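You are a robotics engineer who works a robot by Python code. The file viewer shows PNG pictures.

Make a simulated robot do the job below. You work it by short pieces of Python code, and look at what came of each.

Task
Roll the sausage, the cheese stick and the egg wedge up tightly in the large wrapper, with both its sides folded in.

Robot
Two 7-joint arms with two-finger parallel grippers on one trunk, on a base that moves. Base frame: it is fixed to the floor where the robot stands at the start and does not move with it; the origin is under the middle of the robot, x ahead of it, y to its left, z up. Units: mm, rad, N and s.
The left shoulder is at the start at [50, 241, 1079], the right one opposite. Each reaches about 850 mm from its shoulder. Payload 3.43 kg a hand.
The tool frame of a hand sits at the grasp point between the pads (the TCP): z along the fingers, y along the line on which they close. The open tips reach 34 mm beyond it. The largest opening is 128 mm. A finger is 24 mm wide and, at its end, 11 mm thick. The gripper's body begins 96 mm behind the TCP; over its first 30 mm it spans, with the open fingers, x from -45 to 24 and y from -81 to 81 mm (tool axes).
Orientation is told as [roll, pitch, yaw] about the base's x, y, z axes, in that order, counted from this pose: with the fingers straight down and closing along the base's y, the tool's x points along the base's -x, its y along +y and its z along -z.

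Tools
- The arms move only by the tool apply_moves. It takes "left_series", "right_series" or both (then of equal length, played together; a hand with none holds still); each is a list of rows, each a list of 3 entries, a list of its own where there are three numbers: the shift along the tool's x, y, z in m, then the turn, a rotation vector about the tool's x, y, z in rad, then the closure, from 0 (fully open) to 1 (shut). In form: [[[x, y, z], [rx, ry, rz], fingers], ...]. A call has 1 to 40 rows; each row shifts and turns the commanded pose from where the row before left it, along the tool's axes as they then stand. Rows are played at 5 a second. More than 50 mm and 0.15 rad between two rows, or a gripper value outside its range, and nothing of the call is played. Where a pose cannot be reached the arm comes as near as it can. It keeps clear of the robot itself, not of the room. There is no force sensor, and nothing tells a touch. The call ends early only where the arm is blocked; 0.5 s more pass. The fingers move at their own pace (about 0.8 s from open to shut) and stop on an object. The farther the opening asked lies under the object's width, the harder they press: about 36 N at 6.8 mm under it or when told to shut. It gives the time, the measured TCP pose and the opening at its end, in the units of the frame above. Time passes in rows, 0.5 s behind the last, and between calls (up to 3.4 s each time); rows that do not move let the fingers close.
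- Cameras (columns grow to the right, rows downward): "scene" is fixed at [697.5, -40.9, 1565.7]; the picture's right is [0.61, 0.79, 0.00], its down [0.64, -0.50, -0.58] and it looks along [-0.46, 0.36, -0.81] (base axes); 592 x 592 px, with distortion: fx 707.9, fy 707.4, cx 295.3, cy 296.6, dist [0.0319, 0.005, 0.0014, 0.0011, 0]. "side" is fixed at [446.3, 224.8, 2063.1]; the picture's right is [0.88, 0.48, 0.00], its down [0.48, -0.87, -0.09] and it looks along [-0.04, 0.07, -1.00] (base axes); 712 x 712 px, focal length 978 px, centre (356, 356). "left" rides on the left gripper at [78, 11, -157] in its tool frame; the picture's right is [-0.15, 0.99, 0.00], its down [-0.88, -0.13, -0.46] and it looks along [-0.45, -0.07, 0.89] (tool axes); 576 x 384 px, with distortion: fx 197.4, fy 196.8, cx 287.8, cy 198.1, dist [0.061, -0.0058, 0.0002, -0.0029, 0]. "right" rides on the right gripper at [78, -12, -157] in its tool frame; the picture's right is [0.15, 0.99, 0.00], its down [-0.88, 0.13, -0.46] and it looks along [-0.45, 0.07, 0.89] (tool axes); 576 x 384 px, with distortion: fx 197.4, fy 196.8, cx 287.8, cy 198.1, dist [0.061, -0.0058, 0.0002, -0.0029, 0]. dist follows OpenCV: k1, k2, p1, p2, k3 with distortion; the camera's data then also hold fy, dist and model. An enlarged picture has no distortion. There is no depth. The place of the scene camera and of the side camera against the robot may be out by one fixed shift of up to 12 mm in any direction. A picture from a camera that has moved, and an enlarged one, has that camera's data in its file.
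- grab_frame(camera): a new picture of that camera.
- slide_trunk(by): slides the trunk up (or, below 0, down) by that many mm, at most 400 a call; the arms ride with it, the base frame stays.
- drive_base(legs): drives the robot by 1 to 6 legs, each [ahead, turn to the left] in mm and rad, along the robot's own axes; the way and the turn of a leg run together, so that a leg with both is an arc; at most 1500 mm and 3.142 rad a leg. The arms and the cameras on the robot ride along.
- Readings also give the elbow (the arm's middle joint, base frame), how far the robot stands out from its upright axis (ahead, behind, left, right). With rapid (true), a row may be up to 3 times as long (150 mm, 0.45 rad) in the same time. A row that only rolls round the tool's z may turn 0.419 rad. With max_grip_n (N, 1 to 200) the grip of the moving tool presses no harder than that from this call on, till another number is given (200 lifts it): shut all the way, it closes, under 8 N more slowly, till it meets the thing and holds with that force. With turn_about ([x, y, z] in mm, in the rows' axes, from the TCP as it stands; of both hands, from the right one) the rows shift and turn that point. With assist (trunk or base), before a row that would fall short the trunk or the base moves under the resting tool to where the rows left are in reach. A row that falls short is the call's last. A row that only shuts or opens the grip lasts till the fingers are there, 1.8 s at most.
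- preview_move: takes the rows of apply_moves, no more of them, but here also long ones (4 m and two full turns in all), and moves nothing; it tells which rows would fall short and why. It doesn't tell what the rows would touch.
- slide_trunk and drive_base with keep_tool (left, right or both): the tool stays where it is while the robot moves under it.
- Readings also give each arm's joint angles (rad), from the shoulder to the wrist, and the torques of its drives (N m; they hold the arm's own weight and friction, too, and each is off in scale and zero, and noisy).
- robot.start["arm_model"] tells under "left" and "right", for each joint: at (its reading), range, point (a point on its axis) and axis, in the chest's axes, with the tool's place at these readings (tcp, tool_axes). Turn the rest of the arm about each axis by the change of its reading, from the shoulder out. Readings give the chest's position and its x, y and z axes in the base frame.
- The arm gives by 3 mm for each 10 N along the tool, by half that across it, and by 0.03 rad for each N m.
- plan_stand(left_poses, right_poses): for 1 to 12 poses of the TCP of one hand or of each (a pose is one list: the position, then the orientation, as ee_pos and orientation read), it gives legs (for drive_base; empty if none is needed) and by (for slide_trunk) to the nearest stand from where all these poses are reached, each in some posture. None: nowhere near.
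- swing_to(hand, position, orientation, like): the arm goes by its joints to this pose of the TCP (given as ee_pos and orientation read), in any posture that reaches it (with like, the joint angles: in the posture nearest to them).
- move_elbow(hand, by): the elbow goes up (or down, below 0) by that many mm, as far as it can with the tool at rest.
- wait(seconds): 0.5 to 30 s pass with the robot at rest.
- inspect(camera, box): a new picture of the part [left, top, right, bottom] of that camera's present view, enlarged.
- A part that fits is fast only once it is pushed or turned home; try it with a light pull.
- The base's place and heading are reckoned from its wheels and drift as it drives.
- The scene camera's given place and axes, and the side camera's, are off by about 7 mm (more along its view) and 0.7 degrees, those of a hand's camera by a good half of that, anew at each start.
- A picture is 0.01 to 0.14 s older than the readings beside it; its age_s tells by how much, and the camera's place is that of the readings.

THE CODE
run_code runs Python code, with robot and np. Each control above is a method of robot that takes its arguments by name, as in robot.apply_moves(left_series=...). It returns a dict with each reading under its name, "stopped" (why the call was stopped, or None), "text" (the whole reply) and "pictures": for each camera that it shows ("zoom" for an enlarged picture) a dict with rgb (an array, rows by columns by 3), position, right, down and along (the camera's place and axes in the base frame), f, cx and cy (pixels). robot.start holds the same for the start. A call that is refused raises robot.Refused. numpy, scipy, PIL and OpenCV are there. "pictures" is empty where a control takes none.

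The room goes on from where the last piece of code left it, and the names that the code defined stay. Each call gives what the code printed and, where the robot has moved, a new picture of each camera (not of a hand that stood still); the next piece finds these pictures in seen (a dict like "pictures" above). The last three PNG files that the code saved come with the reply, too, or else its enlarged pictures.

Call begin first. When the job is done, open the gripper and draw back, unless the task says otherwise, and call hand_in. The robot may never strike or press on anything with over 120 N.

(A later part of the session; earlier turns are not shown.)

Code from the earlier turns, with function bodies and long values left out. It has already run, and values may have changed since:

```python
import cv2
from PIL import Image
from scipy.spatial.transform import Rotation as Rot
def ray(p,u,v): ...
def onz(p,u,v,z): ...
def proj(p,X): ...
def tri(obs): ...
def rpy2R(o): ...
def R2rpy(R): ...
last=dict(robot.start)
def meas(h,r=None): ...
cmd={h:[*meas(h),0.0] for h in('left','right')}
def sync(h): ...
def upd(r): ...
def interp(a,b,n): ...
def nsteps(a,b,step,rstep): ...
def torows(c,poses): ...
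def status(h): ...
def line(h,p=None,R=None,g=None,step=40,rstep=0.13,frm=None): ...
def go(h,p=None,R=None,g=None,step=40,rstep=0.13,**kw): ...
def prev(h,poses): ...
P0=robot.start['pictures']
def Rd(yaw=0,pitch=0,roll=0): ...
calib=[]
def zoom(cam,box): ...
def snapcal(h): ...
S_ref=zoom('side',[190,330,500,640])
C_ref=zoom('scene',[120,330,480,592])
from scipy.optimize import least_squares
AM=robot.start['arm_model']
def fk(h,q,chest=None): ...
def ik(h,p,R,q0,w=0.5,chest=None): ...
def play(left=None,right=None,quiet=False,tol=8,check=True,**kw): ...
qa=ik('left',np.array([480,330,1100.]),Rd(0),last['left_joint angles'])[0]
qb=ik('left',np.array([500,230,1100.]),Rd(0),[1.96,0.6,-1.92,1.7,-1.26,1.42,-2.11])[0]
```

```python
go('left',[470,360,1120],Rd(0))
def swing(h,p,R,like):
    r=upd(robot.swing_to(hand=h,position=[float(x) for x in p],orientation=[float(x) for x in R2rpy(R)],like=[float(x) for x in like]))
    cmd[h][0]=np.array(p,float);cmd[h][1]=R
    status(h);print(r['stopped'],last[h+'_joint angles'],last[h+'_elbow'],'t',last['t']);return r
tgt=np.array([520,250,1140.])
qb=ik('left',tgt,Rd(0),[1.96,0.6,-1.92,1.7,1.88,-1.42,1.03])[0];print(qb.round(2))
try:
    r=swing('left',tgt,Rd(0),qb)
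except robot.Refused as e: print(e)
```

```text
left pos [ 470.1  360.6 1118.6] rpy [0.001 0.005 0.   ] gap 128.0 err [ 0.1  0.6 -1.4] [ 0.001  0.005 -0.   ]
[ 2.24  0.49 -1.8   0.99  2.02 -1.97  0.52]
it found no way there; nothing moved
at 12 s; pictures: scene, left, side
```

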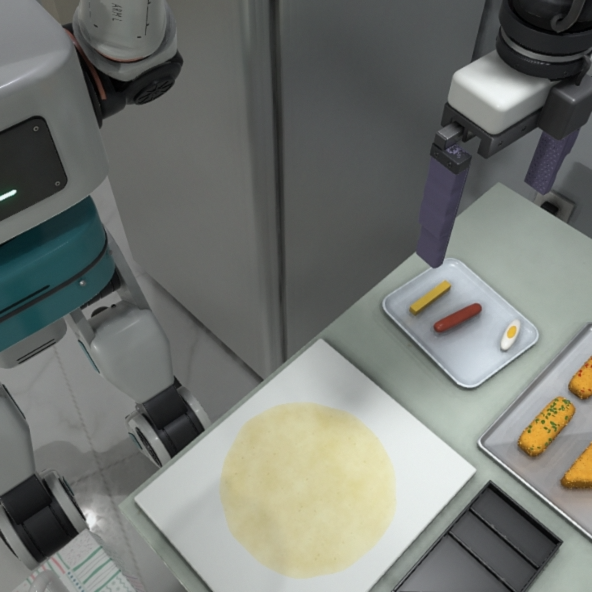

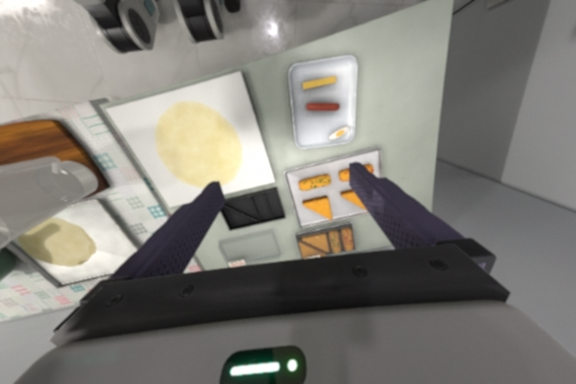

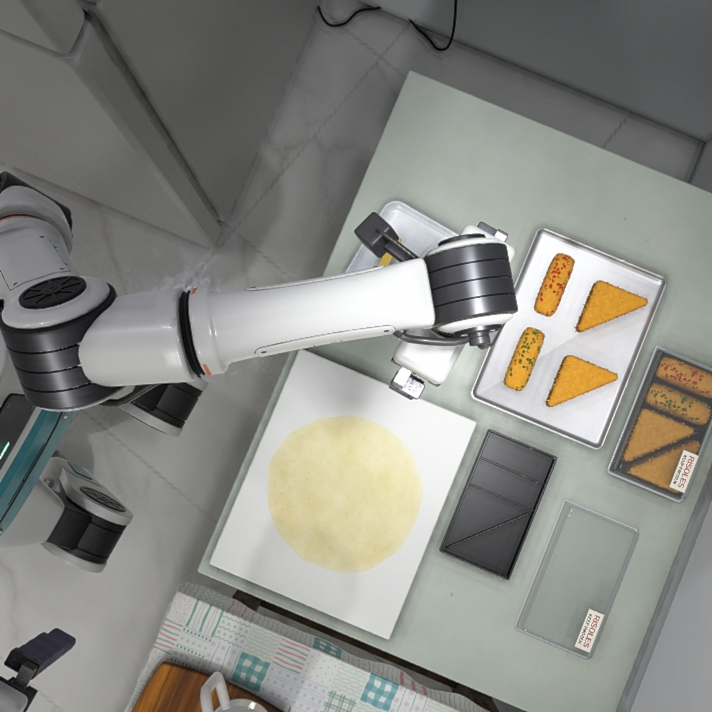

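```python
def ik_wrist(h,W,q3,q0):
    rg=np.array(AM[h]['range'])
    def f(x):
        q=np.array(q0,float);q[0],q[1],q[3]=x;q[2]=q3
        return fk(h,q)[2][5]-W
    s=least_squares(f,[q0[0],q0[1],q0[3]],bounds=(rg[[0,1,3],0]+.05,rg[[0,1,3],1]-.05))
    q=np.array(q0,float);q[0],q[1],q[3]=s.x;q[2]=q3;return q
q=np.array(last['left_joint angles']);print(q)
path=[q.copy()]
for W,q3,w in [([470,380,1340],2.4,(0.4,0.8,2.2)),([470,400,1300],2.1,(0.2,0.0,1.8)),([470,420,1260],1.5,(0,-0.4,1.4)),([470,380,1230],0.7,(0,-0.4,0.8)),([470,320,1220],0,(0,-0.4,0.3)),
               ([470,280,1220],-0.7,(-0.3,-0.3,-0.3)),([470,260,1240],-1.4,(-0.8,0.1,-1.0)),([470,250,1260],-1.7,(-1.15,0.9,-1.7)),([470,250,1270],-1.8,(-1.2,1.7,-2.2))]:
    q=q.copy();q[4:]=w;q=ik_wrist('left',np.array(W,float),q3,q);path.append(q)
for qa,qb in zip(path[:-1],path[1:]):
    for t in(.5,1):
        qq=qa+(qb-qa)*t;p,R,pts,_=fk('left',qq);print(qq.round(2),'tcp',p.round(0),'el',pts[3].round(0),'wr',pts[5].round(0))
```

```text
[ 2.555 -0.236  2.293  1.258  0.572  1.614  2.466]
[ 2.57 -0.19  2.35  1.27  0.49  1.21  2.33] tcp [ 532.  428. 1127.] el [ 227.  195. 1331.] wr [ 471.  371. 1347.]
[ 2.59 -0.15  2.4   1.28  0.4   0.8   2.2 ] tcp [ 589.  482. 1164.] el [ 224.  208. 1335.] wr [ 470.  380. 1340.]
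[ 2.49 -0.2   2.25  1.32  0.3   0.4   2.  ] tcp [ 606.  559. 1218.] el [ 246.  194. 1316.] wr [ 472.  392. 1317.]
[ 2.39 -0.26  2.1   1.36  0.2   0.    1.8 ] tcp [ 622.  580. 1292.] el [ 266.  179. 1295.] wr [ 470.  400. 1300.]
[ 2.16 -0.29  1.8   1.38  0.1  -0.2   1.6 ] tcp [ 614.  603. 1317.] el [ 305.  172. 1244.] wr [ 468.  423. 1273.]
[ 1.93 -0.32  1.5   1.41  0.   -0.4   1.4 ] tcp [ 635.  570. 1337.] el [ 332.  163. 1186.] wr [ 470.  420. 1260.]
[ 1.63 -0.25  1.1   1.47  0.   -0.4   1.1 ] tcp [ 608.  576. 1352.] el [ 354.  181. 1107.] wr [ 459.  425. 1248.]
[ 1.34 -0.19  0.7   1.54  0.   -0.4   0.8 ] tcp [ 628.  497. 1360.] el [ 353.  196. 1023.] wr [ 470.  380. 1230.]
[ 1.21  0.03  0.35  1.58  0.   -0.4   0.55] tcp [ 614.  440. 1407.] el [347. 258. 988.] wr [ 460.  362. 1246.]
[ 1.08  0.25  0.    1.62  0.   -0.4   0.3 ] tcp [ 643.  340. 1379.] el [325. 319. 957.] wr [ 470.  320. 1220.]
[ 1.19  0.47 -0.35  1.63 -0.15 -0.35  0.  ] tcp [ 627.  257. 1409.] el [317. 377. 995.] wr [ 465.  286. 1240.]
[ 1.31  0.7  -0.7   1.65 -0.3  -0.3  -0.3 ] tcp [ 638.  210. 1370.] el [ 292.  430. 1030.] wr [ 470.  280. 1220.]
[ 1.56  0.76 -1.05  1.63 -0.55 -0.1  -0.65] tcp [ 611.  115. 1361.] el [ 287.  443. 1087.] wr [ 469.  255. 1235.]
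[ 1.81  0.83 -1.4   1.62 -0.8   0.1  -1.  ] tcp [ 613.   82. 1299.] el [ 267.  456. 1137.] wr [ 470.  260. 1240.]
[ 1.94  0.81 -1.55  1.6  -0.98  0.5  -1.35] tcp [ 597.   59. 1203.] el [ 263.  452. 1162.] wr [ 470.  253. 1250.]
[ 2.07  0.79 -1.7   1.59 -1.15  0.9  -1.7 ] tcp [ 587.  109. 1112.] el [ 255.  448. 1188.] wr [ 470.  250. 1260.]
[ 2.11  0.78 -1.75  1.58 -1.17  1.3  -1.95] tcp [ 543.  170. 1055.] el [ 253.  446. 1197.] wr [ 470.  250. 1265.]
[ 2.15  0.77 -1.8   1.57 -1.2   1.7  -2.2 ] tcp [ 487.  247. 1035.] el [ 249.  444. 1206.] wr [ 470.  250. 1270.]
at 12 s; pictures: none, as the robot has not moved
```

```python
for q in path[1:]:
    p,R,_,_=fk('left',q)
    r=swing('left',p,R,q)
    if r['stopped'] or np.abs(np.array(last['left_joint angles'])-q).max()>0.4: print('deviates',q.round(2));break
print(last['chest position'])
```

```text
left pos [ 589.   482.9 1165.1] rpy [ 0.655 -0.344 -0.446] gap 128.0 err [-0.3  0.5  1.1] [0.    0.002 0.001]
None [2.569, -0.175, 2.349, 1.278, 0.473, 0.819, 2.157] [228.1, 202.8, 1332.2] t 13.8
left pos [ 622.6  580.  1291.1] rpy [ 1.535  0.327 -0.714] gap 128.0 err [ 0.5  0.2 -0.5] [ 0.002  0.005 -0.001]
None [2.391, -0.255, 2.101, 1.353, 0.243, 0.007, 1.752] [265.0, 178.1, 1295.5] t 15.7
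Traceback (most recent call last):
  File "code12", line 4, in <module>
    r=swing('left',p,R,q)
  File "code10", line 4, in swing
    r=upd(robot.swing_to(hand=h,position=[float(x) for x in p],orientation=[float(x) for x in R2rpy(R)],like=[float(x) for x in like]))
          ~~~~~~~~~~~~~~^^^^^^^^^^^^^^^^^^^^^^^^^^^^^^^^^^^^^^^^^^^^^^^^^^^^^^^^^^^^^^^^^^^^^^^^^^^^^^^^^^^^^^^^^^^^^^^^^^^^^^^^^^^^^^
Refused: it found no way there; nothing moved
at 16 s; pictures: scene, left, side
```

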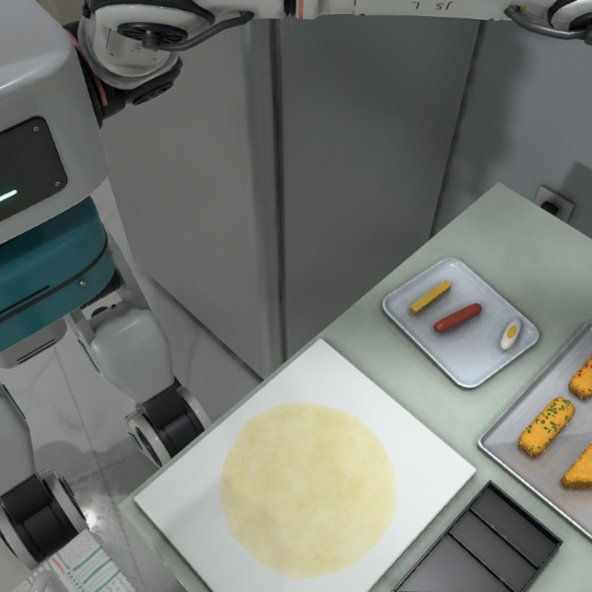

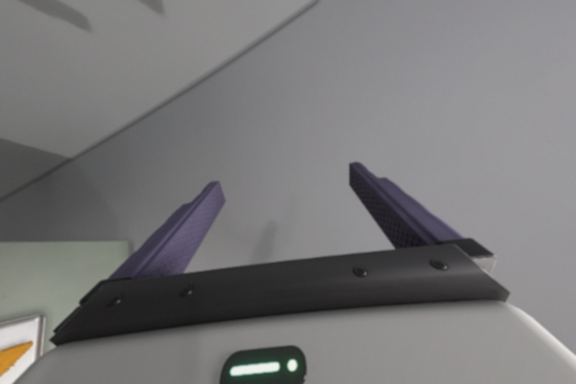

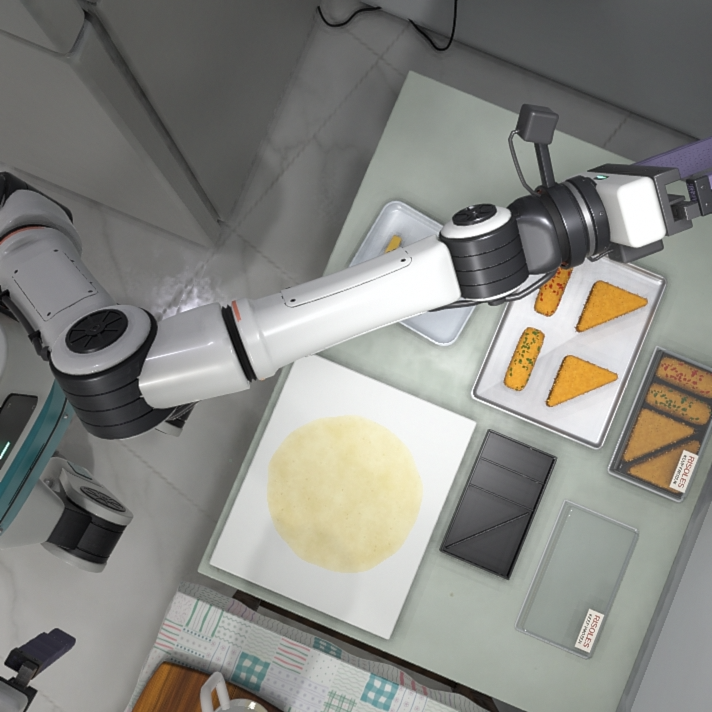

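```python
p2=[np.array([2.05,-0.12,1.6,1.3,0.1,-0.3,1.4]),np.array([1.45,0.0,0.8,1.45,0,-0.4,0.8])]+path[5:]
qa=np.array(last['left_joint angles'])
for qb in p2[:3]:
    for t in(.5,1):
        qq=qa+(qb-qa)*t;p,R,pts,_=fk('left',qq);print(qq.round(2),'tcp',p.round(0),'el',pts[3].round(0),'wr',pts[5].round(0))
    qa=qb
for q in p2:
    p,R,_,_=fk('left',q)
    r=swing('left',p,R,q)
    if r['stopped'] or np.abs(np.array(last['left_joint angles'])-q).max()>0.5: print('deviates',q.round(2));break
print(last['chest position'])
```

```text
[ 2.22 -0.19  1.85  1.33  0.17 -0.15  1.58] tcp [ 594.  646. 1317.] el [ 299.  202. 1261.] wr [ 460.  455. 1284.]
[ 2.05 -0.12  1.6   1.3   0.1  -0.3   1.4 ] tcp [ 580.  675. 1345.] el [ 326.  223. 1221.] wr [ 448.  493. 1275.]
[ 1.75 -0.06  1.2   1.38  0.05 -0.35  1.1 ] tcp [ 546.  685. 1361.] el [ 355.  241. 1141.] wr [ 429.  506. 1262.]
[ 1.45  0.    0.8   1.45  0.   -0.4   0.8 ] tcp [ 574.  614. 1380.] el [ 360.  255. 1055.] wr [ 440.  467. 1253.]
[ 1.27  0.13  0.4   1.54  0.   -0.4   0.55] tcp [ 589.  502. 1424.] el [ 348.  288. 1004.] wr [ 446.  407. 1263.]
[ 1.08  0.25  0.    1.62  0.   -0.4   0.3 ] tcp [ 643.  340. 1378.] el [325. 318. 956.] wr [ 470.  320. 1219.]
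left pos [ 579.8  674.6 1346.2] rpy [2.344 1.137 0.095] gap 128.0 err [-0.4 -0.6  0.8] [-0.002  0.004  0.   ]
None [2.475, 0.038, 2.248, 1.297, 0.607, -0.485, 0.201] [249.6, 268.9, 1314.6] t 18.0
deviates [ 2.05 -0.12  1.6   1.3   0.1  -0.3   1.4 ]
[0.3, -0.5, 1079.2]
at 18 s; pictures: scene, left, side
```

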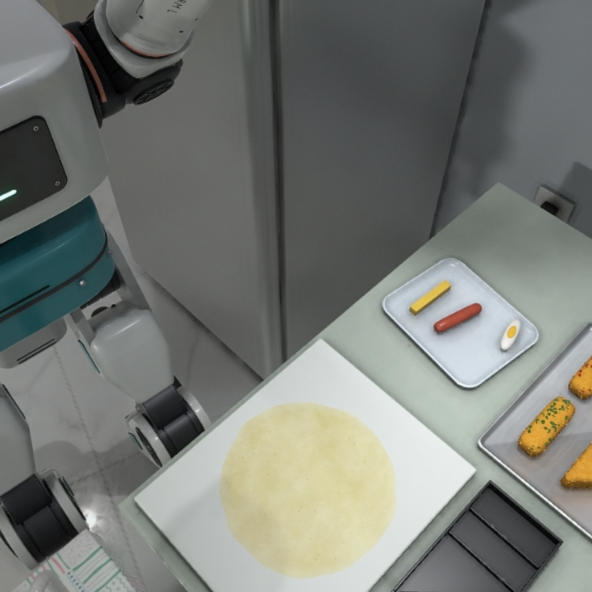

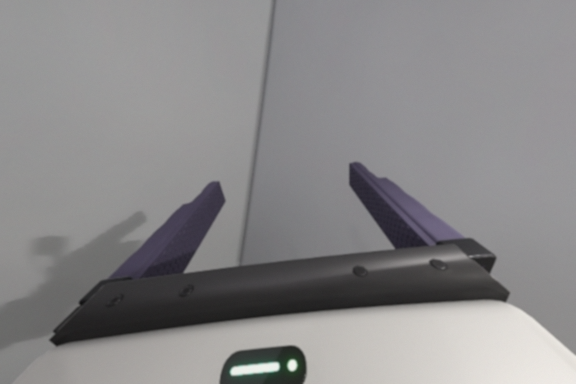

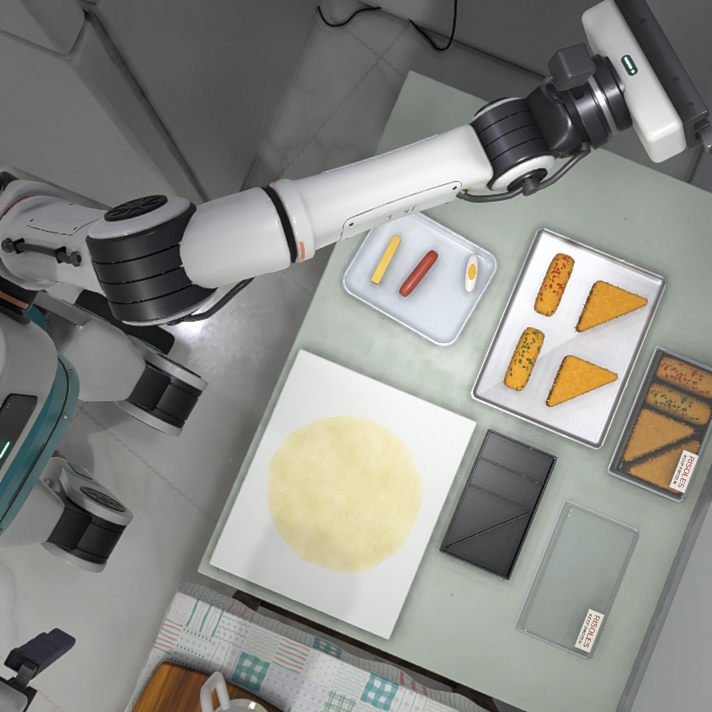

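```python
r=upd(robot.move_elbow(hand='left',by=-300));print(r['text'])
```

```text
t: 20.7
left_ee_pos: [579.8, 674.1, 1345.8]
left_orientation: [2.344, 1.135, 0.095]
left_finger_gap: 128.0
left_joint angles: [1.682, -0.03, 1.052, 1.3, -0.517, -0.396, 2.583]
left_joint torques: [10.96, -0.41, -5.29, 1.07, 0.22, 0.69, 0.02]
left_elbow: [356.3, 250.4, 1123.8]
left hand out of reach, approached as far as the arm can: row 1
right_ee_pos: [301.6, -150.1, 1129.3]
right_orientation: [0.001, 0.001, 0.001]
right_finger_gap: 128.1
right_joint angles: [2.499, 0.682, -1.665, 1.887, -0.724, 1.805, -1.868]
right_joint torques: [5.38, -2.2, 3.57, -3.33, -0.16, 0.26, -0.02]
right_elbow: [204.1, -423.6, 1280.9]
trunk travel left (down, up): [-250.0, 151.0]
robot x, y, heading: [2.1, -0.0, 0.002]
stands out: [658.0, 280.0, 750.0, 482.0]
chest position: [-0.0, 0.9, 1079.0]
chest axes: [[1.0, 0.0, 0.0001], [0.0, 1.0, 0.0002], [-0.0001, -0.0002, 1.0]]
at 21 s; pictures: scene, side
```

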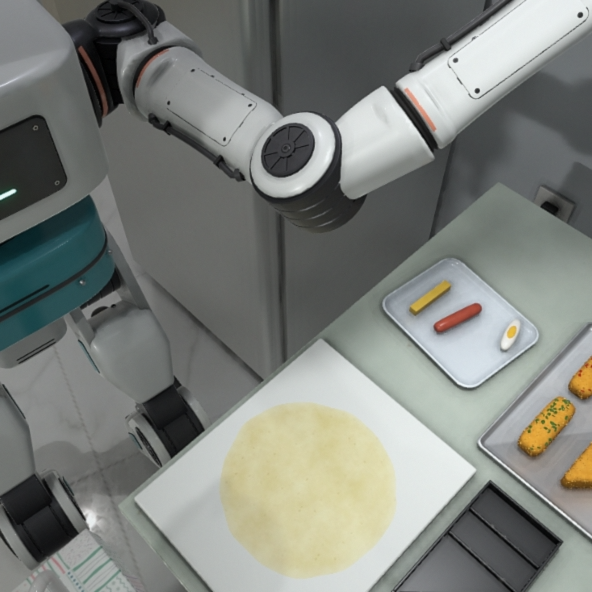

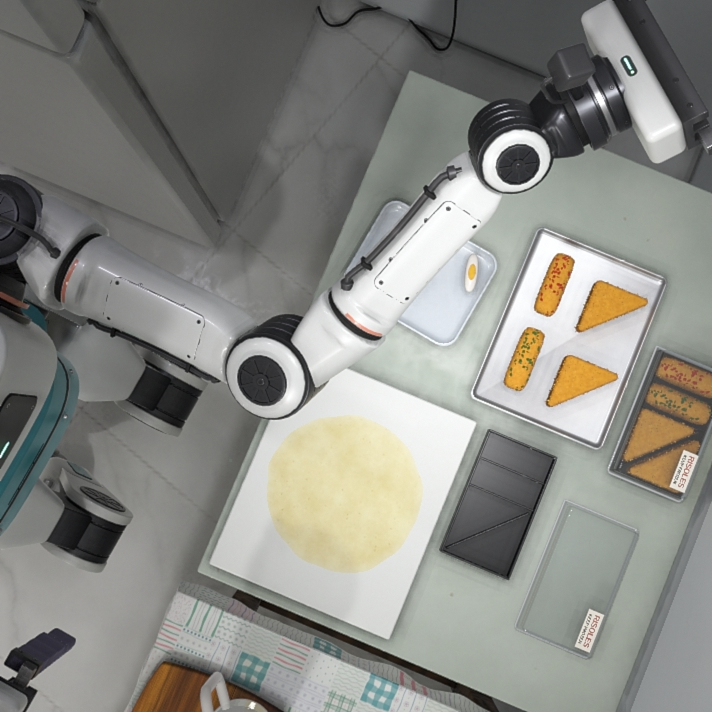

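```python
p3=[np.array([1.3,0.15,0.3,1.5,-0.3,-0.4,1.6]),np.array([1.2,0.5,-0.4,1.6,-0.2,-0.3,0.4])]+path[7:]
for q in p3:
    p,R,_,_=fk('left',q)
    r=swing('left',p,R,q)
    if r['stopped'] or np.abs(np.array(last['left_joint angles'])-q)[:4].max()>0.6: print('deviates',q.round(2));break
```

```text
left pos [ 588.8  490.5 1444.4] rpy [-2.342  0.165  2.063] gap 128.0 err [-0.6  0.4 -0.5] [-0.005 -0.002  0.003]
None [2.512, -0.257, 2.274, 1.494, -2.658, 0.935, 2.002] [240.5, 177.9, 1313.3] t 24.1
deviates [ 1.3   0.15  0.3   1.5  -0.3  -0.4   1.6 ]
at 24 s; pictures: scene, left, side
```

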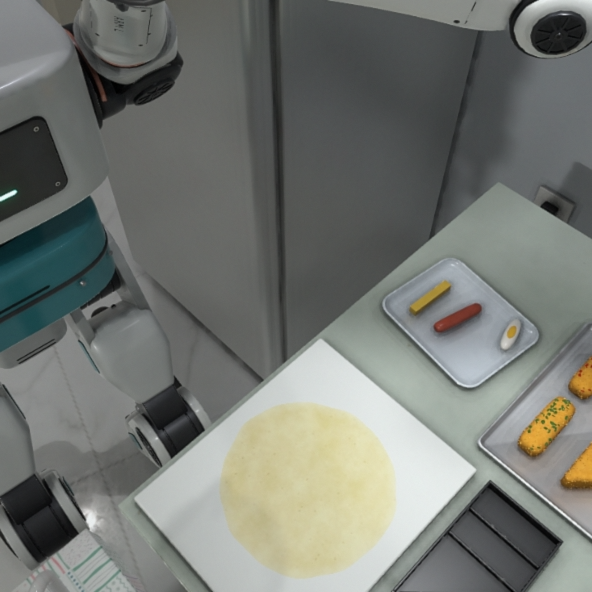

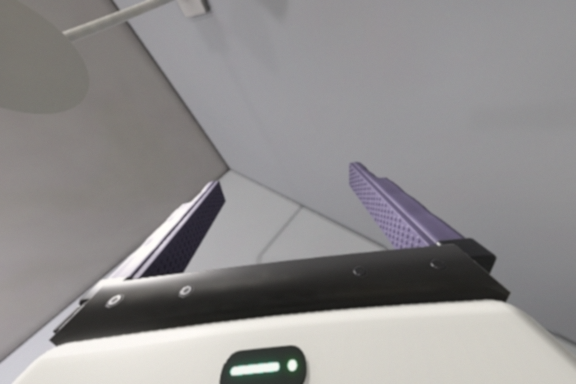

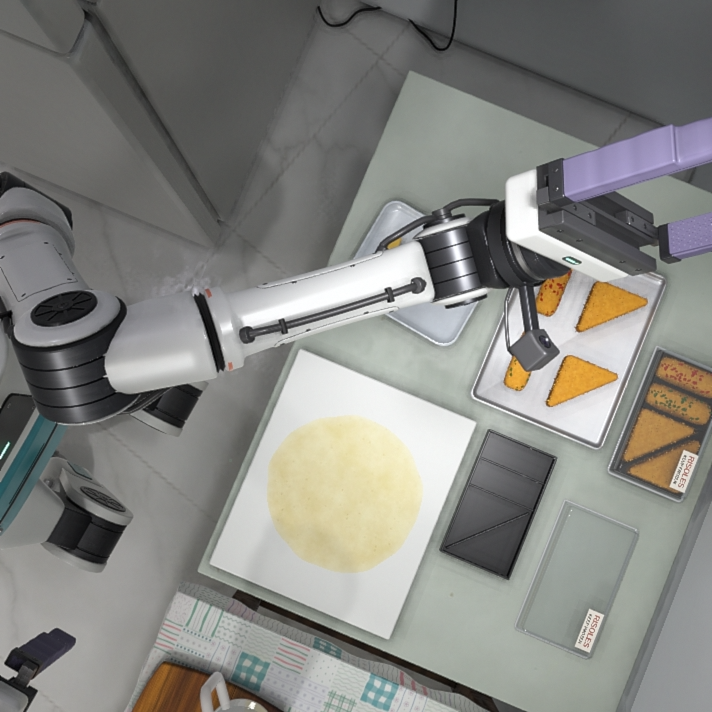

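```python
s=seen['side']
print([onz(s,*uv,0).round(0) for uv in[(480,45),(600,105),(697,148),(690,175)]])
print([onz(s,*uv,752).round(0) for uv in[(625,712),(712,490),(640,712),(712,530)]])
l=seen['left']
for uv in[(40,70),(190,5),(228,168),(300,207)]:
    o,d=ray(l,*uv);print(uv,o.round(0),d.round(2))
a=robot.inspect(camera='side',box=[560,0,712,230])
```

```text
[array([ 269., 1104.,    0.]), array([ 560., 1112.,    0.]), array([ 787., 1128.,    0.]), array([ 801., 1068.,    0.])]
[array([925.,  84., 752.]), array([893., 395., 752.]), array([942.,  94., 752.]), array([917., 348., 752.])]
(40, 70) [ 542.  356. 1342.] [0.02 0.03 1.  ]
(190, 5) [ 542.  356. 1342.] [0.48 0.08 0.87]
(228, 168) [ 542.  356. 1342.] [0.19 0.55 0.81]
(300, 207) [ 542.  356. 1342.] [0.26 0.81 0.52]
at 24 s; pictures: 047_zoom.png
```

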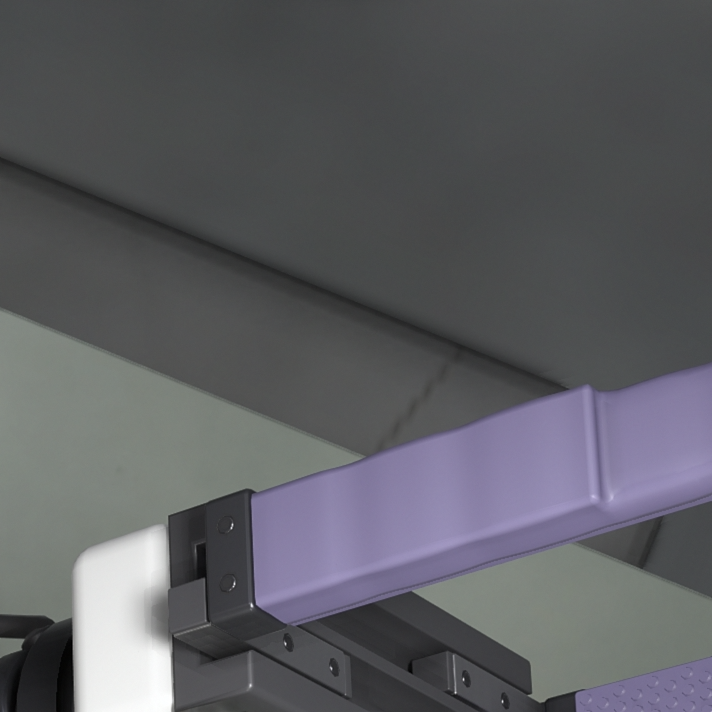

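```python
go('left',g=1.0,check=False)
qA=np.array([2.3,0.52,2.3,0.3,-2.4,0.3,2.0])
p,R,_,_=fk('left',qA);print(p.round(0))
r=swing('left',p,R,qA)
qa=np.array(last['left_joint angles'])
for q5 in (-2.5,-1.5,0,1.5):
    qb,e,el=ik('left',p,R,[2.2,0.7,-2.0,0.3,q5,qa[5],qa[6]]);print(qb.round(2),e)
    print([int(np.linalg.norm(fk('left',qa+(qb-qa)*t)[0]-p)) for t in np.linspace(0,1,9)])
```

```text
left pos [ 588.6  489.9 1445.7] rpy [-2.34   0.157  2.061] gap 0.0 err [-0.8 -0.2  0.8] [0.001 0.003 0.001]
[ 572.  752. 1496.]
Traceback (most recent call last):
  File "code17", line 5, in <module>
    r=swing('left',p,R,qA)
  File "code10", line 4, in swing
    r=upd(robot.swing_to(hand=h,position=[float(x) for x in p],orientation=[float(x) for x in R2rpy(R)],like=[float(x) for x in like]))
          ~~~~~~~~~~~~~~^^^^^^^^^^^^^^^^^^^^^^^^^^^^^^^^^^^^^^^^^^^^^^^^^^^^^^^^^^^^^^^^^^^^^^^^^^^^^^^^^^^^^^^^^^^^^^^^^^^^^^^^^^^^^^
Refused: it found no way there; nothing moved
at 25 s; pictures: scene, left, side
```

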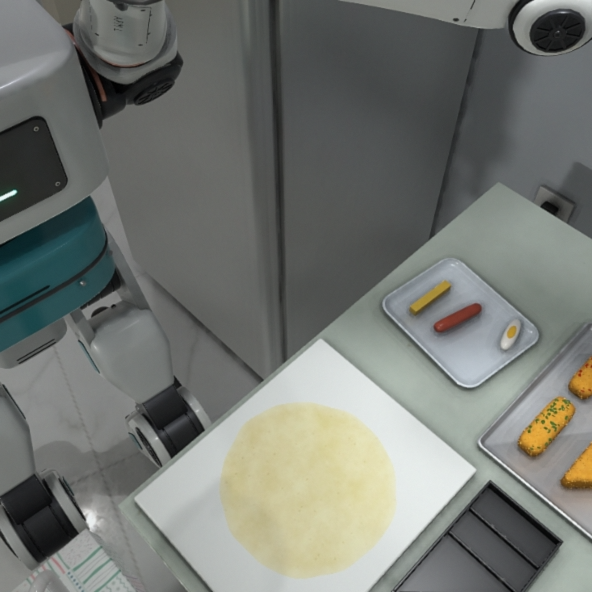

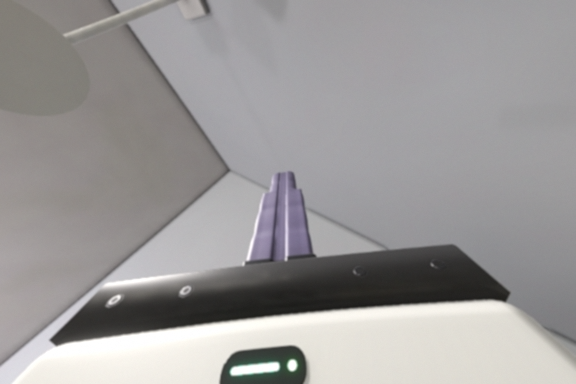

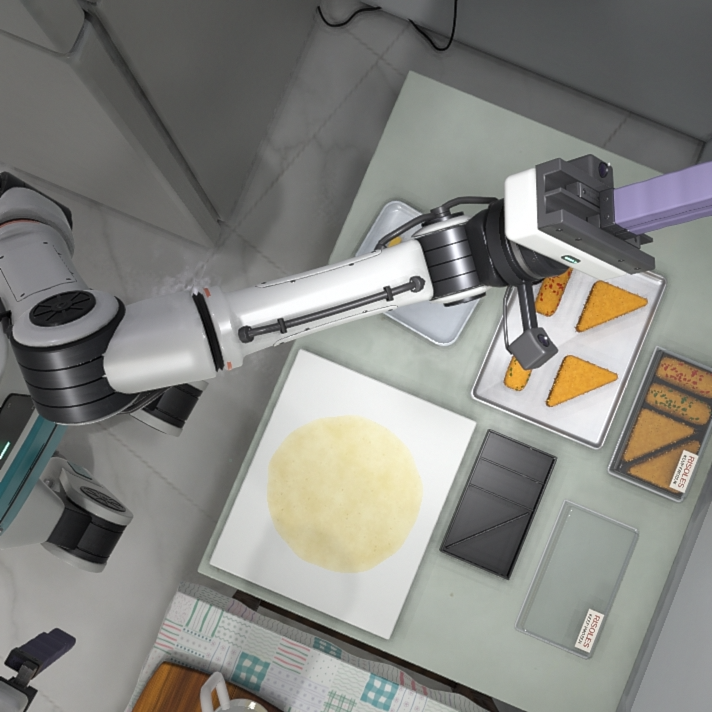

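```python
def dev(h,qa,qb):
    pa=fk(h,qa)[0];pb=fk(h,qb)[0];out=[];low=1e9
    for t in np.linspace(0,1,15):
        p=fk(h,qa+(qb-qa)*t)[0];d=pb-pa;s=np.clip((p-pa)@d/max(d@d,1e-6),0,1);out.append(np.linalg.norm(p-pa-s*d));low=min(low,p[2])
    return int(max(out)),int(min(pa[2],pb[2])-low)
qa=np.array(last['left_joint angles'])
for qA in ([2.35,0.15,2.28,1.0,0,-1.0,0.5],[2.35,0.15,2.28,0.9,0,-1.6,0.0]):
    qA=np.array(qA);p,R,pts,_=fk('left',qA);print(p.round(0),pts[3].round(0),pts[5].round(0),dev('left',np.array(last['left_joint angles']),qA))
    try: r=swing('left',p,R,qA)
    except robot.Refused as e: print(e)
qa=np.array(last['left_joint angles'])
for qB in ([2.1,0.3,-2.0,0.9,0,-1.6,0.0],[2.1,0.2,-2.28,0.9,0,-1.6,0.0]):
    qB=np.array(qB);p,R,pts,_=fk('left',qB);print(p.round(0),pts[3].round(0),pts[5].round(0),dev('left',qa,qB))
```

```text
[ 658.  546. 1439.] [ 275.  303. 1282.] [ 492.  511. 1275.] (200, 191)
left pos [ 656.9  546.2 1438.4] rpy [-2.925  0.78   0.516] gap 0.0 err [-1.3  0.2 -1. ] [-0.001  0.001  0.003]
None [2.325, 0.124, 2.215, 1.009, 0.044, -1.002, 0.543] [279.8, 294.4, 1280.6] t 29.5
[ 571.  413. 1510.] [ 275.  303. 1282.] [ 501.  500. 1302.] (14, 0)
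left pos [ 571.3  412.2 1509.7] rpy [-2.65  -0.029  0.733] gap 0.0 err [ 0.3 -0.5 -0.2] [-0.002  0.003 -0.002]
None [2.318, 0.124, 2.199, 0.902, 0.087, -1.599, 0.044] [283.0, 296.3, 1278.8] t 30.9
[ 661.  368. 1392.] [ 314.  316. 1223.] [ 579.  182. 1271.] (63, 0)
[ 677.  312. 1377.] [ 321.  288. 1222.] [ 594.  163. 1214.] (103, 0)
at 31 s; pictures: scene, left, side
```

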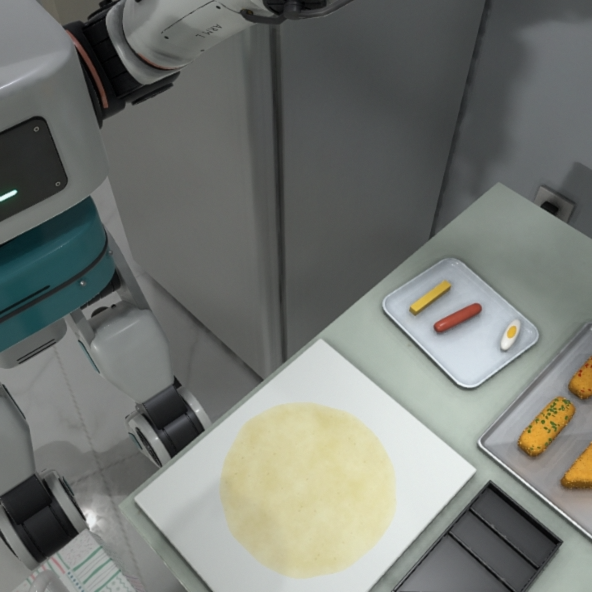

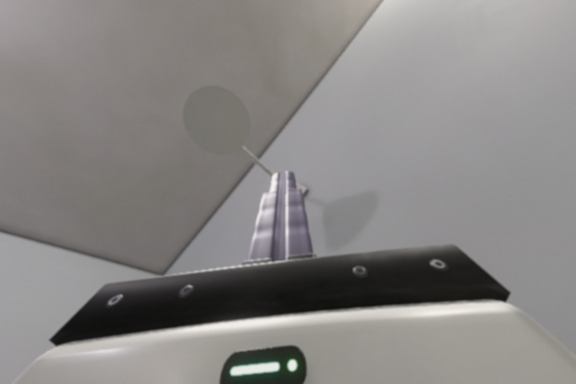

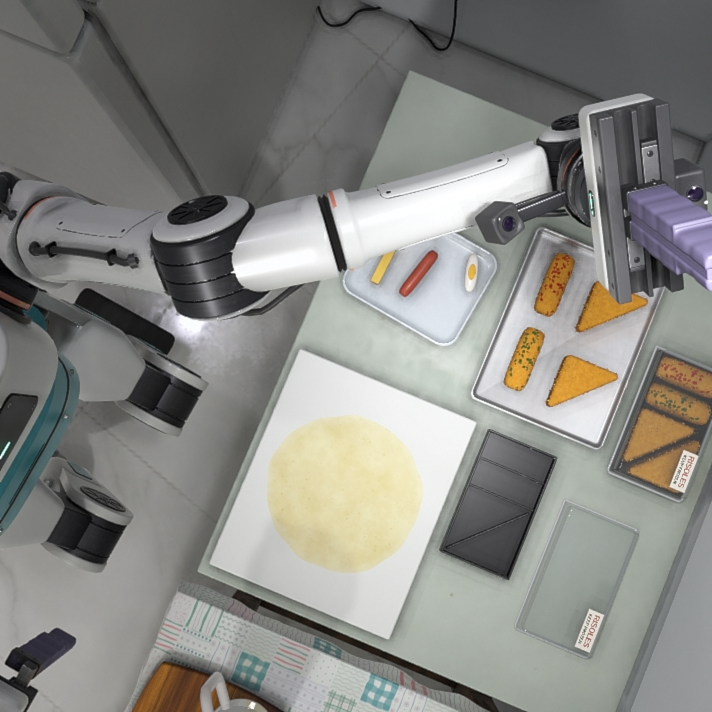

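```python
for qB in ([2.15,0.45,-2.1,0.9,0,-1.6,0.0],[2.15,0.6,-2.1,1.2,0.9,-1.3,0.4],[2.1,0.65,-2.0,1.5,1.7,-1.5,0.9]):
    qB=np.array(qB);p,R,pts,_=fk('left',qB);print(p.round(0),pts[3].round(0),pts[5].round(0),dev('left',np.array(last['left_joint angles']),qB))
    r=swing('left',p,R,qB)
    if np.abs(np.array(last['left_joint angles'])-qB)[:4].max()>0.6: print('deviates');break
```

```text
[ 625.  473. 1400.] [ 295.  361. 1226.] [ 579.  276. 1278.] (87, 0)
left pos [ 623.9  472.7 1399.5] rpy [ 2.118 -0.15  -0.327] gap 0.0 err [-1.2  0.1 -0.3] [-0.002  0.003 -0.004]
None [2.124, 0.469, -2.023, 0.909, -0.063, -1.599, -0.033] [294.0, 365.7, 1216.4] t 38.4
[ 707.  436. 1142.] [ 279.  402. 1215.] [ 553.  280. 1230.] (33, 0)
left pos [ 706.5  435.  1143.3] rpy [ 1.141 -0.495 -0.56 ] gap 0.0 err [-0.4 -1.1  1.2] [ 0.002 -0.006  0.005]
None [2.105, 0.616, -2.016, 1.196, 0.843, -1.332, 0.379] [278.9, 405.5, 1206.7] t 40.2
[559. 270. 967.] [ 278.  415. 1200.] [ 510.  224. 1193.] (27, 0)
left pos [560.1 269.3 965.6] rpy [ 0.173 -0.238  0.113] gap 0.0 err [ 0.6 -0.6 -1.2] [ 0.002 -0.002 -0.   ]
None [2.042, 0.667, -1.916, 1.499, 1.646, -1.545, 0.908] [279.7, 418.8, 1190.9] t 42.1
at 42 s; pictures: scene, left, side
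```

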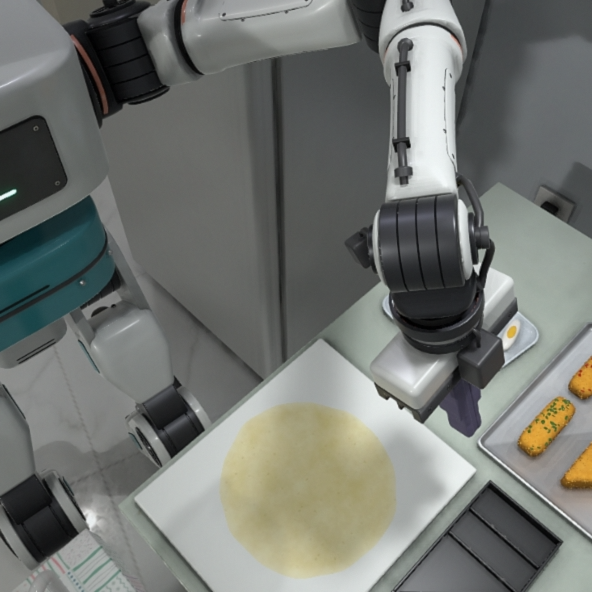

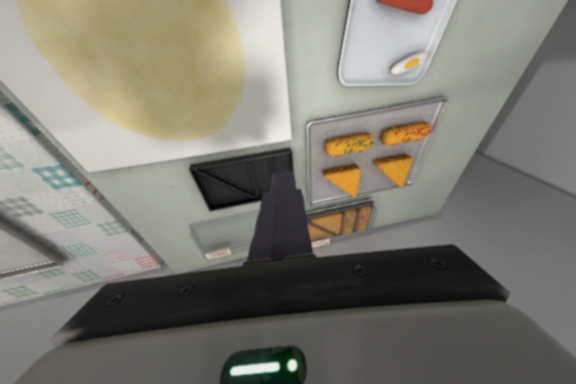

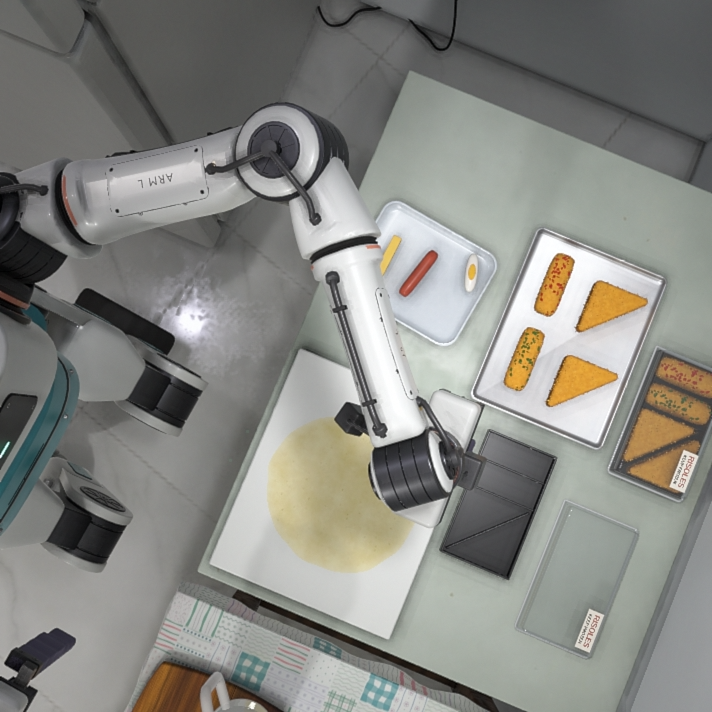

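```python
def snapcal(h,box=(120,40,456,264)):
    z=zoom(h,box)
    calib.append(dict(h=h,pose=meas(h),zoom=z))
    print('   q',last[h+'_joint angles'],'elbow',last[h+'_elbow'])
go('left',[480,160,930],Rd(0),g=0);snapcal('left')
for p,R in [([480,160,860],Rd(0)),([470,150,880],Rd(-1.5)),([470,160,900],Rd(-2.8)),([470,160,900],Rd(-1.4)),([470,160,880],Rd(1.2)),([470,160,880],Rd(0,0.35))]:
    go('left',p,R); snapcal('left')
```

```text
left pos [480.3 158.8 931.2] rpy [ 0.003  0.002 -0.003] gap 128.1 err [ 0.3 -1.2  1.2] [ 0.003  0.002 -0.003]
   q [1.969, 0.588, -1.838, 1.627, 1.899, -1.52, 0.983] elbow [300.4, 396.4, 1177.9]
left pos [481.1 161.2 861.1] rpy [ 0.001  0.003 -0.003] gap 128.1 err [1.1 1.2 1.1] [ 0.001  0.003 -0.003]
   q [1.847, 0.599, -1.899, 1.667, 1.787, -1.386, 1.009] elbow [307.2, 399.4, 1147.1]
left pos [469.9 151.5 879.8] rpy [-2.000e-03  1.000e-03 -1.506e+00] gap 128.1 err [-0.1  1.5 -0.2] [ 0.001  0.002 -0.006]
   q [1.82, 0.609, -1.78, 1.705, 1.766, -1.482, -0.44] elbow [308.7, 402.0, 1139.0]
left pos [469.8 160.5 901.7] rpy [ 0.000e+00 -2.000e-03 -2.806e+00] gap 128.1 err [-0.2  0.5  1.7] [-0.001  0.002 -0.006]
   q [1.819, 0.639, -1.71, 1.7, 1.772, -1.557, -1.759] elbow [303.6, 407.7, 1137.9]
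left pos [469.8 159.8 901.3] rpy [ 4.0e-03 -1.0e-03 -1.4e+00] gap 128.1 err [-0.2 -0.2  1.3] [-0.    -0.004  0.   ]
   q [1.868, 0.634, -1.773, 1.709, 1.801, -1.513, -0.356] elbow [301.4, 408.3, 1148.8]
left pos [470.3 158.8 879.4] rpy [0.004 0.    1.199] gap 128.1 err [ 0.3 -1.2 -0.6] [ 0.001  0.004 -0.001]
   q [1.977, 0.588, -1.997, 1.71, 1.885, -1.347, 2.213] elbow [299.1, 400.7, 1177.3]
left pos [469.8 159.  879.7] rpy [-0.004  0.352 -0.006] gap 128.1 err [-0.2 -1.  -0.3] [-0.004  0.002 -0.005]
   q [1.782, 0.463, -1.841, 1.311, 2.054, -1.696, 0.805] elbow [333.0, 361.9, 1134.7]
at 59 s; pictures: scene, left, side, 072_zoom.png, 075_zoom.png, 078_zoom.png
```

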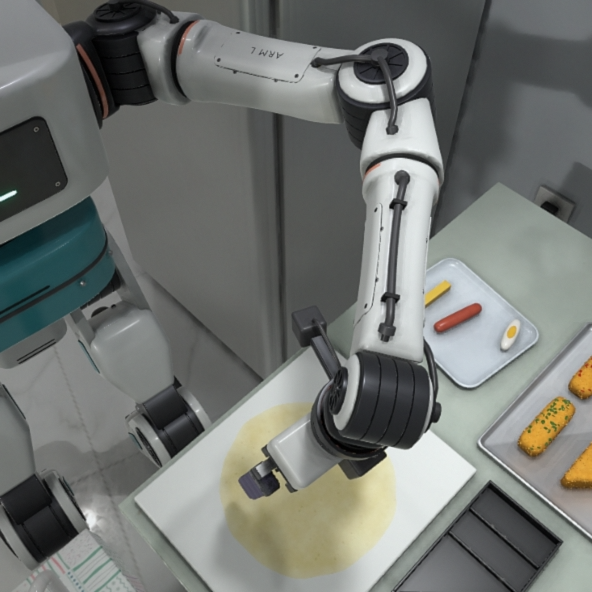

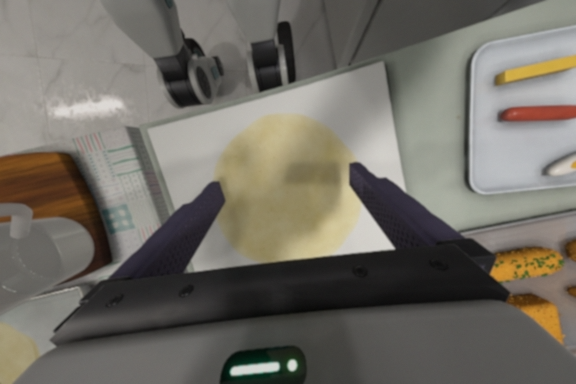

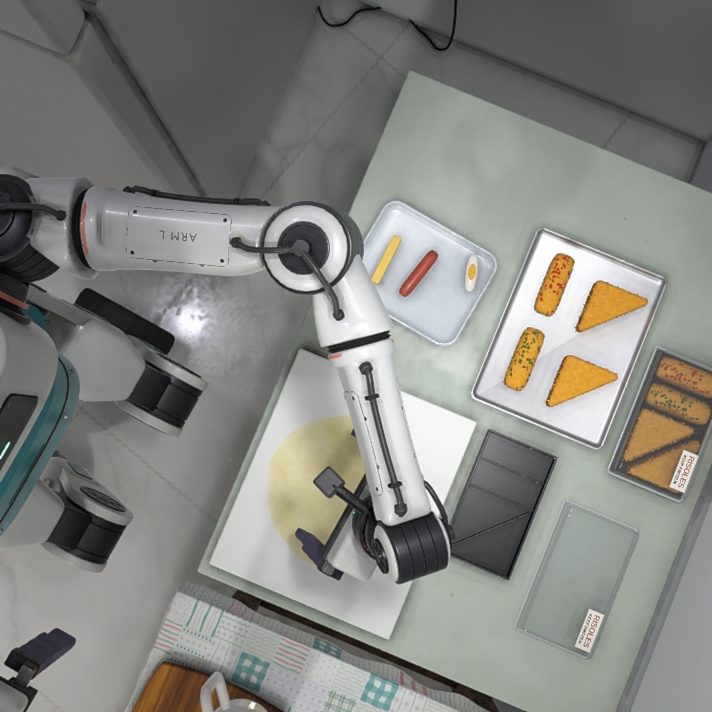

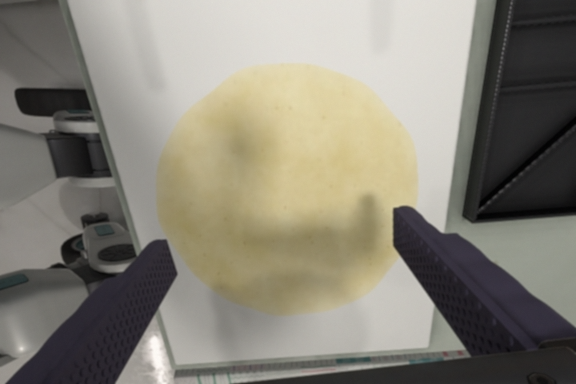

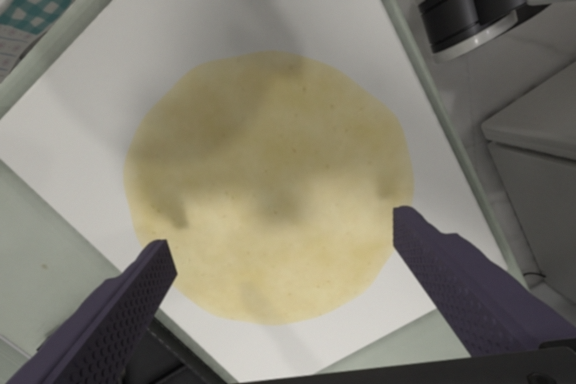

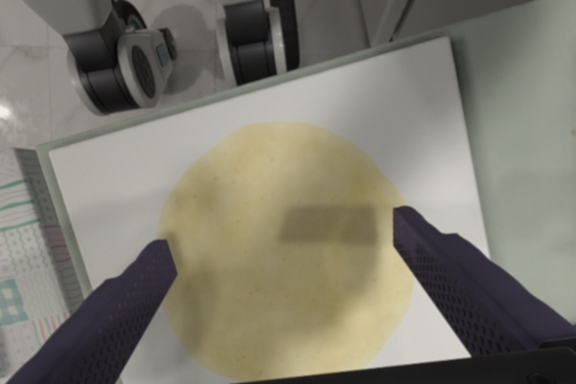

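```python
from scipy import ndimage as ndi
def rect(p,z,c=(470,155),half=130,res=0.5):
    n=int(2*half/res);a=(np.arange(n)-n/2+.5)*res
    # picture: up=+x, right=-y
    X=c[0]-a[:,None]+0*a[None,:];Y=c[1]-a[None,:]+0*a[:,None]
    P=np.stack([X.ravel(),Y.ravel(),np.full(n*n,z)],1)
    if 'dist' in p: uv=proj(p,P)
    else:
        Q=P-np.array(p['position']);d=Q@p['along'];uv=np.stack([p['cx']+p['f']*(Q@p['right'])/d,p['cy']+p['f']*(Q@p['down'])/d],1)
    uv=uv.reshape(n,n,2).astype(np.float32)
    return cv2.remap(np.ascontiguousarray(p['rgb']),uv[...,0],uv[...,1],cv2.INTER_CUBIC),uv
def chroma(im):
    f=im.astype(np.float32)+1;return (1-2*f[...,2]/(f[...,0]+f[...,1])).astype(np.float32)
def feat(im):
    c=chroma(im);return cv2.GaussianBlur(c,(0,0),1.5)
def okmask(im):
    f=im.astype(np.float32);g=f.mean(2)
    m=(g>95)
    return ndi.binary_erosion(m,iterations=6)
zb=765
ref,refuv=rect(S_ref,zb);fr=feat(ref)
yy,xx=np.mgrid[:520,:520]
wm=fr>0.14;wm=ndi.binary_opening(wm,iterations=3);lab,n=ndi.label(wm);wm=lab==lab[260,260]
near=ndi.binary_dilation(wm,iterations=16)
def match(p):
    im,uv=rect(p,zb);f=feat(im);m=okmask(im)
    H=np.eye(3,dtype=np.float32)
    for sg in(12,5,2,0):
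        a=cv2.GaussianBlur(fr,(0,0),sg) if sg else fr
        w=m.astype(np.float32)
        b=cv2.GaussianBlur(f*w,(0,0),sg)/np.maximum(cv2.GaussianBlur(w,(0,0),sg),1e-3) if sg else f
        nm=cv2.warpPerspective(near.astype(np.uint8),H,(520,520))>0
        if sg>5: nm=ndi.binary_dilation(nm,iterations=15)
        mm=(m&nm).astype(np.uint8)
        if sg==12:
            T=np.eye(2,3,dtype=np.float32);cc,T=cv2.findTransformECC(a,b,T,cv2.MOTION_TRANSLATION,(3,100,1e-6),mm,1);H[:2]=T
        else: cc,H=cv2.findTransformECC(a,b,H,cv2.MOTION_HOMOGRAPHY,(3,200,1e-7),mm,1)
    out={}
    for k,(gx,gy) in enumerate(GRID):
        q=H@[gx,gy,1];q=q[:2]/q[2]
        if 0<q[0]<519 and 0<q[1]<519 and m[int(q[1]),int(q[0])]:
            out[k]=[float(ndi.map_coordinates(uv[...,j],[[q[1]],[q[0]]],order=1)[0]) for j in(0,1)]
    return out,cc,cv2.warpPerspective(im,H,(520,520),flags=cv2.WARP_INVERSE_MAP)
GRID=[(x,y) for x in range(80,460,60) for y in range(80,460,60) if wm[y,x]]
ims=[ref]
for c in calib:
    try:
        c['m'],cc,w=match(c['zoom']);print(len(c['m']),round(cc,4));ims.append(w)
    except cv2.error as e: c['m']={};print('fail')
mC,cc,w=match(C_ref);print(cc);ims.append(w)
mS={k:refuv[y,x].tolist() for k,(x,y) in enumerate(GRID)}
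while len(ims)%4: ims.append(ref*0)
Image.fromarray(np.vstack([np.hstack(ims[i:i+4]) for i in range(0,len(ims),4)])).resize((1300,325*len(ims)//4)).save('m.png')
```

```text
28 0.9741
33 0.9665
30 0.9817
37 0.9788
34 0.9746
36 0.9824
36 0.9752
35 0.9827
36 0.9827
30 0.9665
0.9903252581313843
at 59 s; pictures: m.png
```

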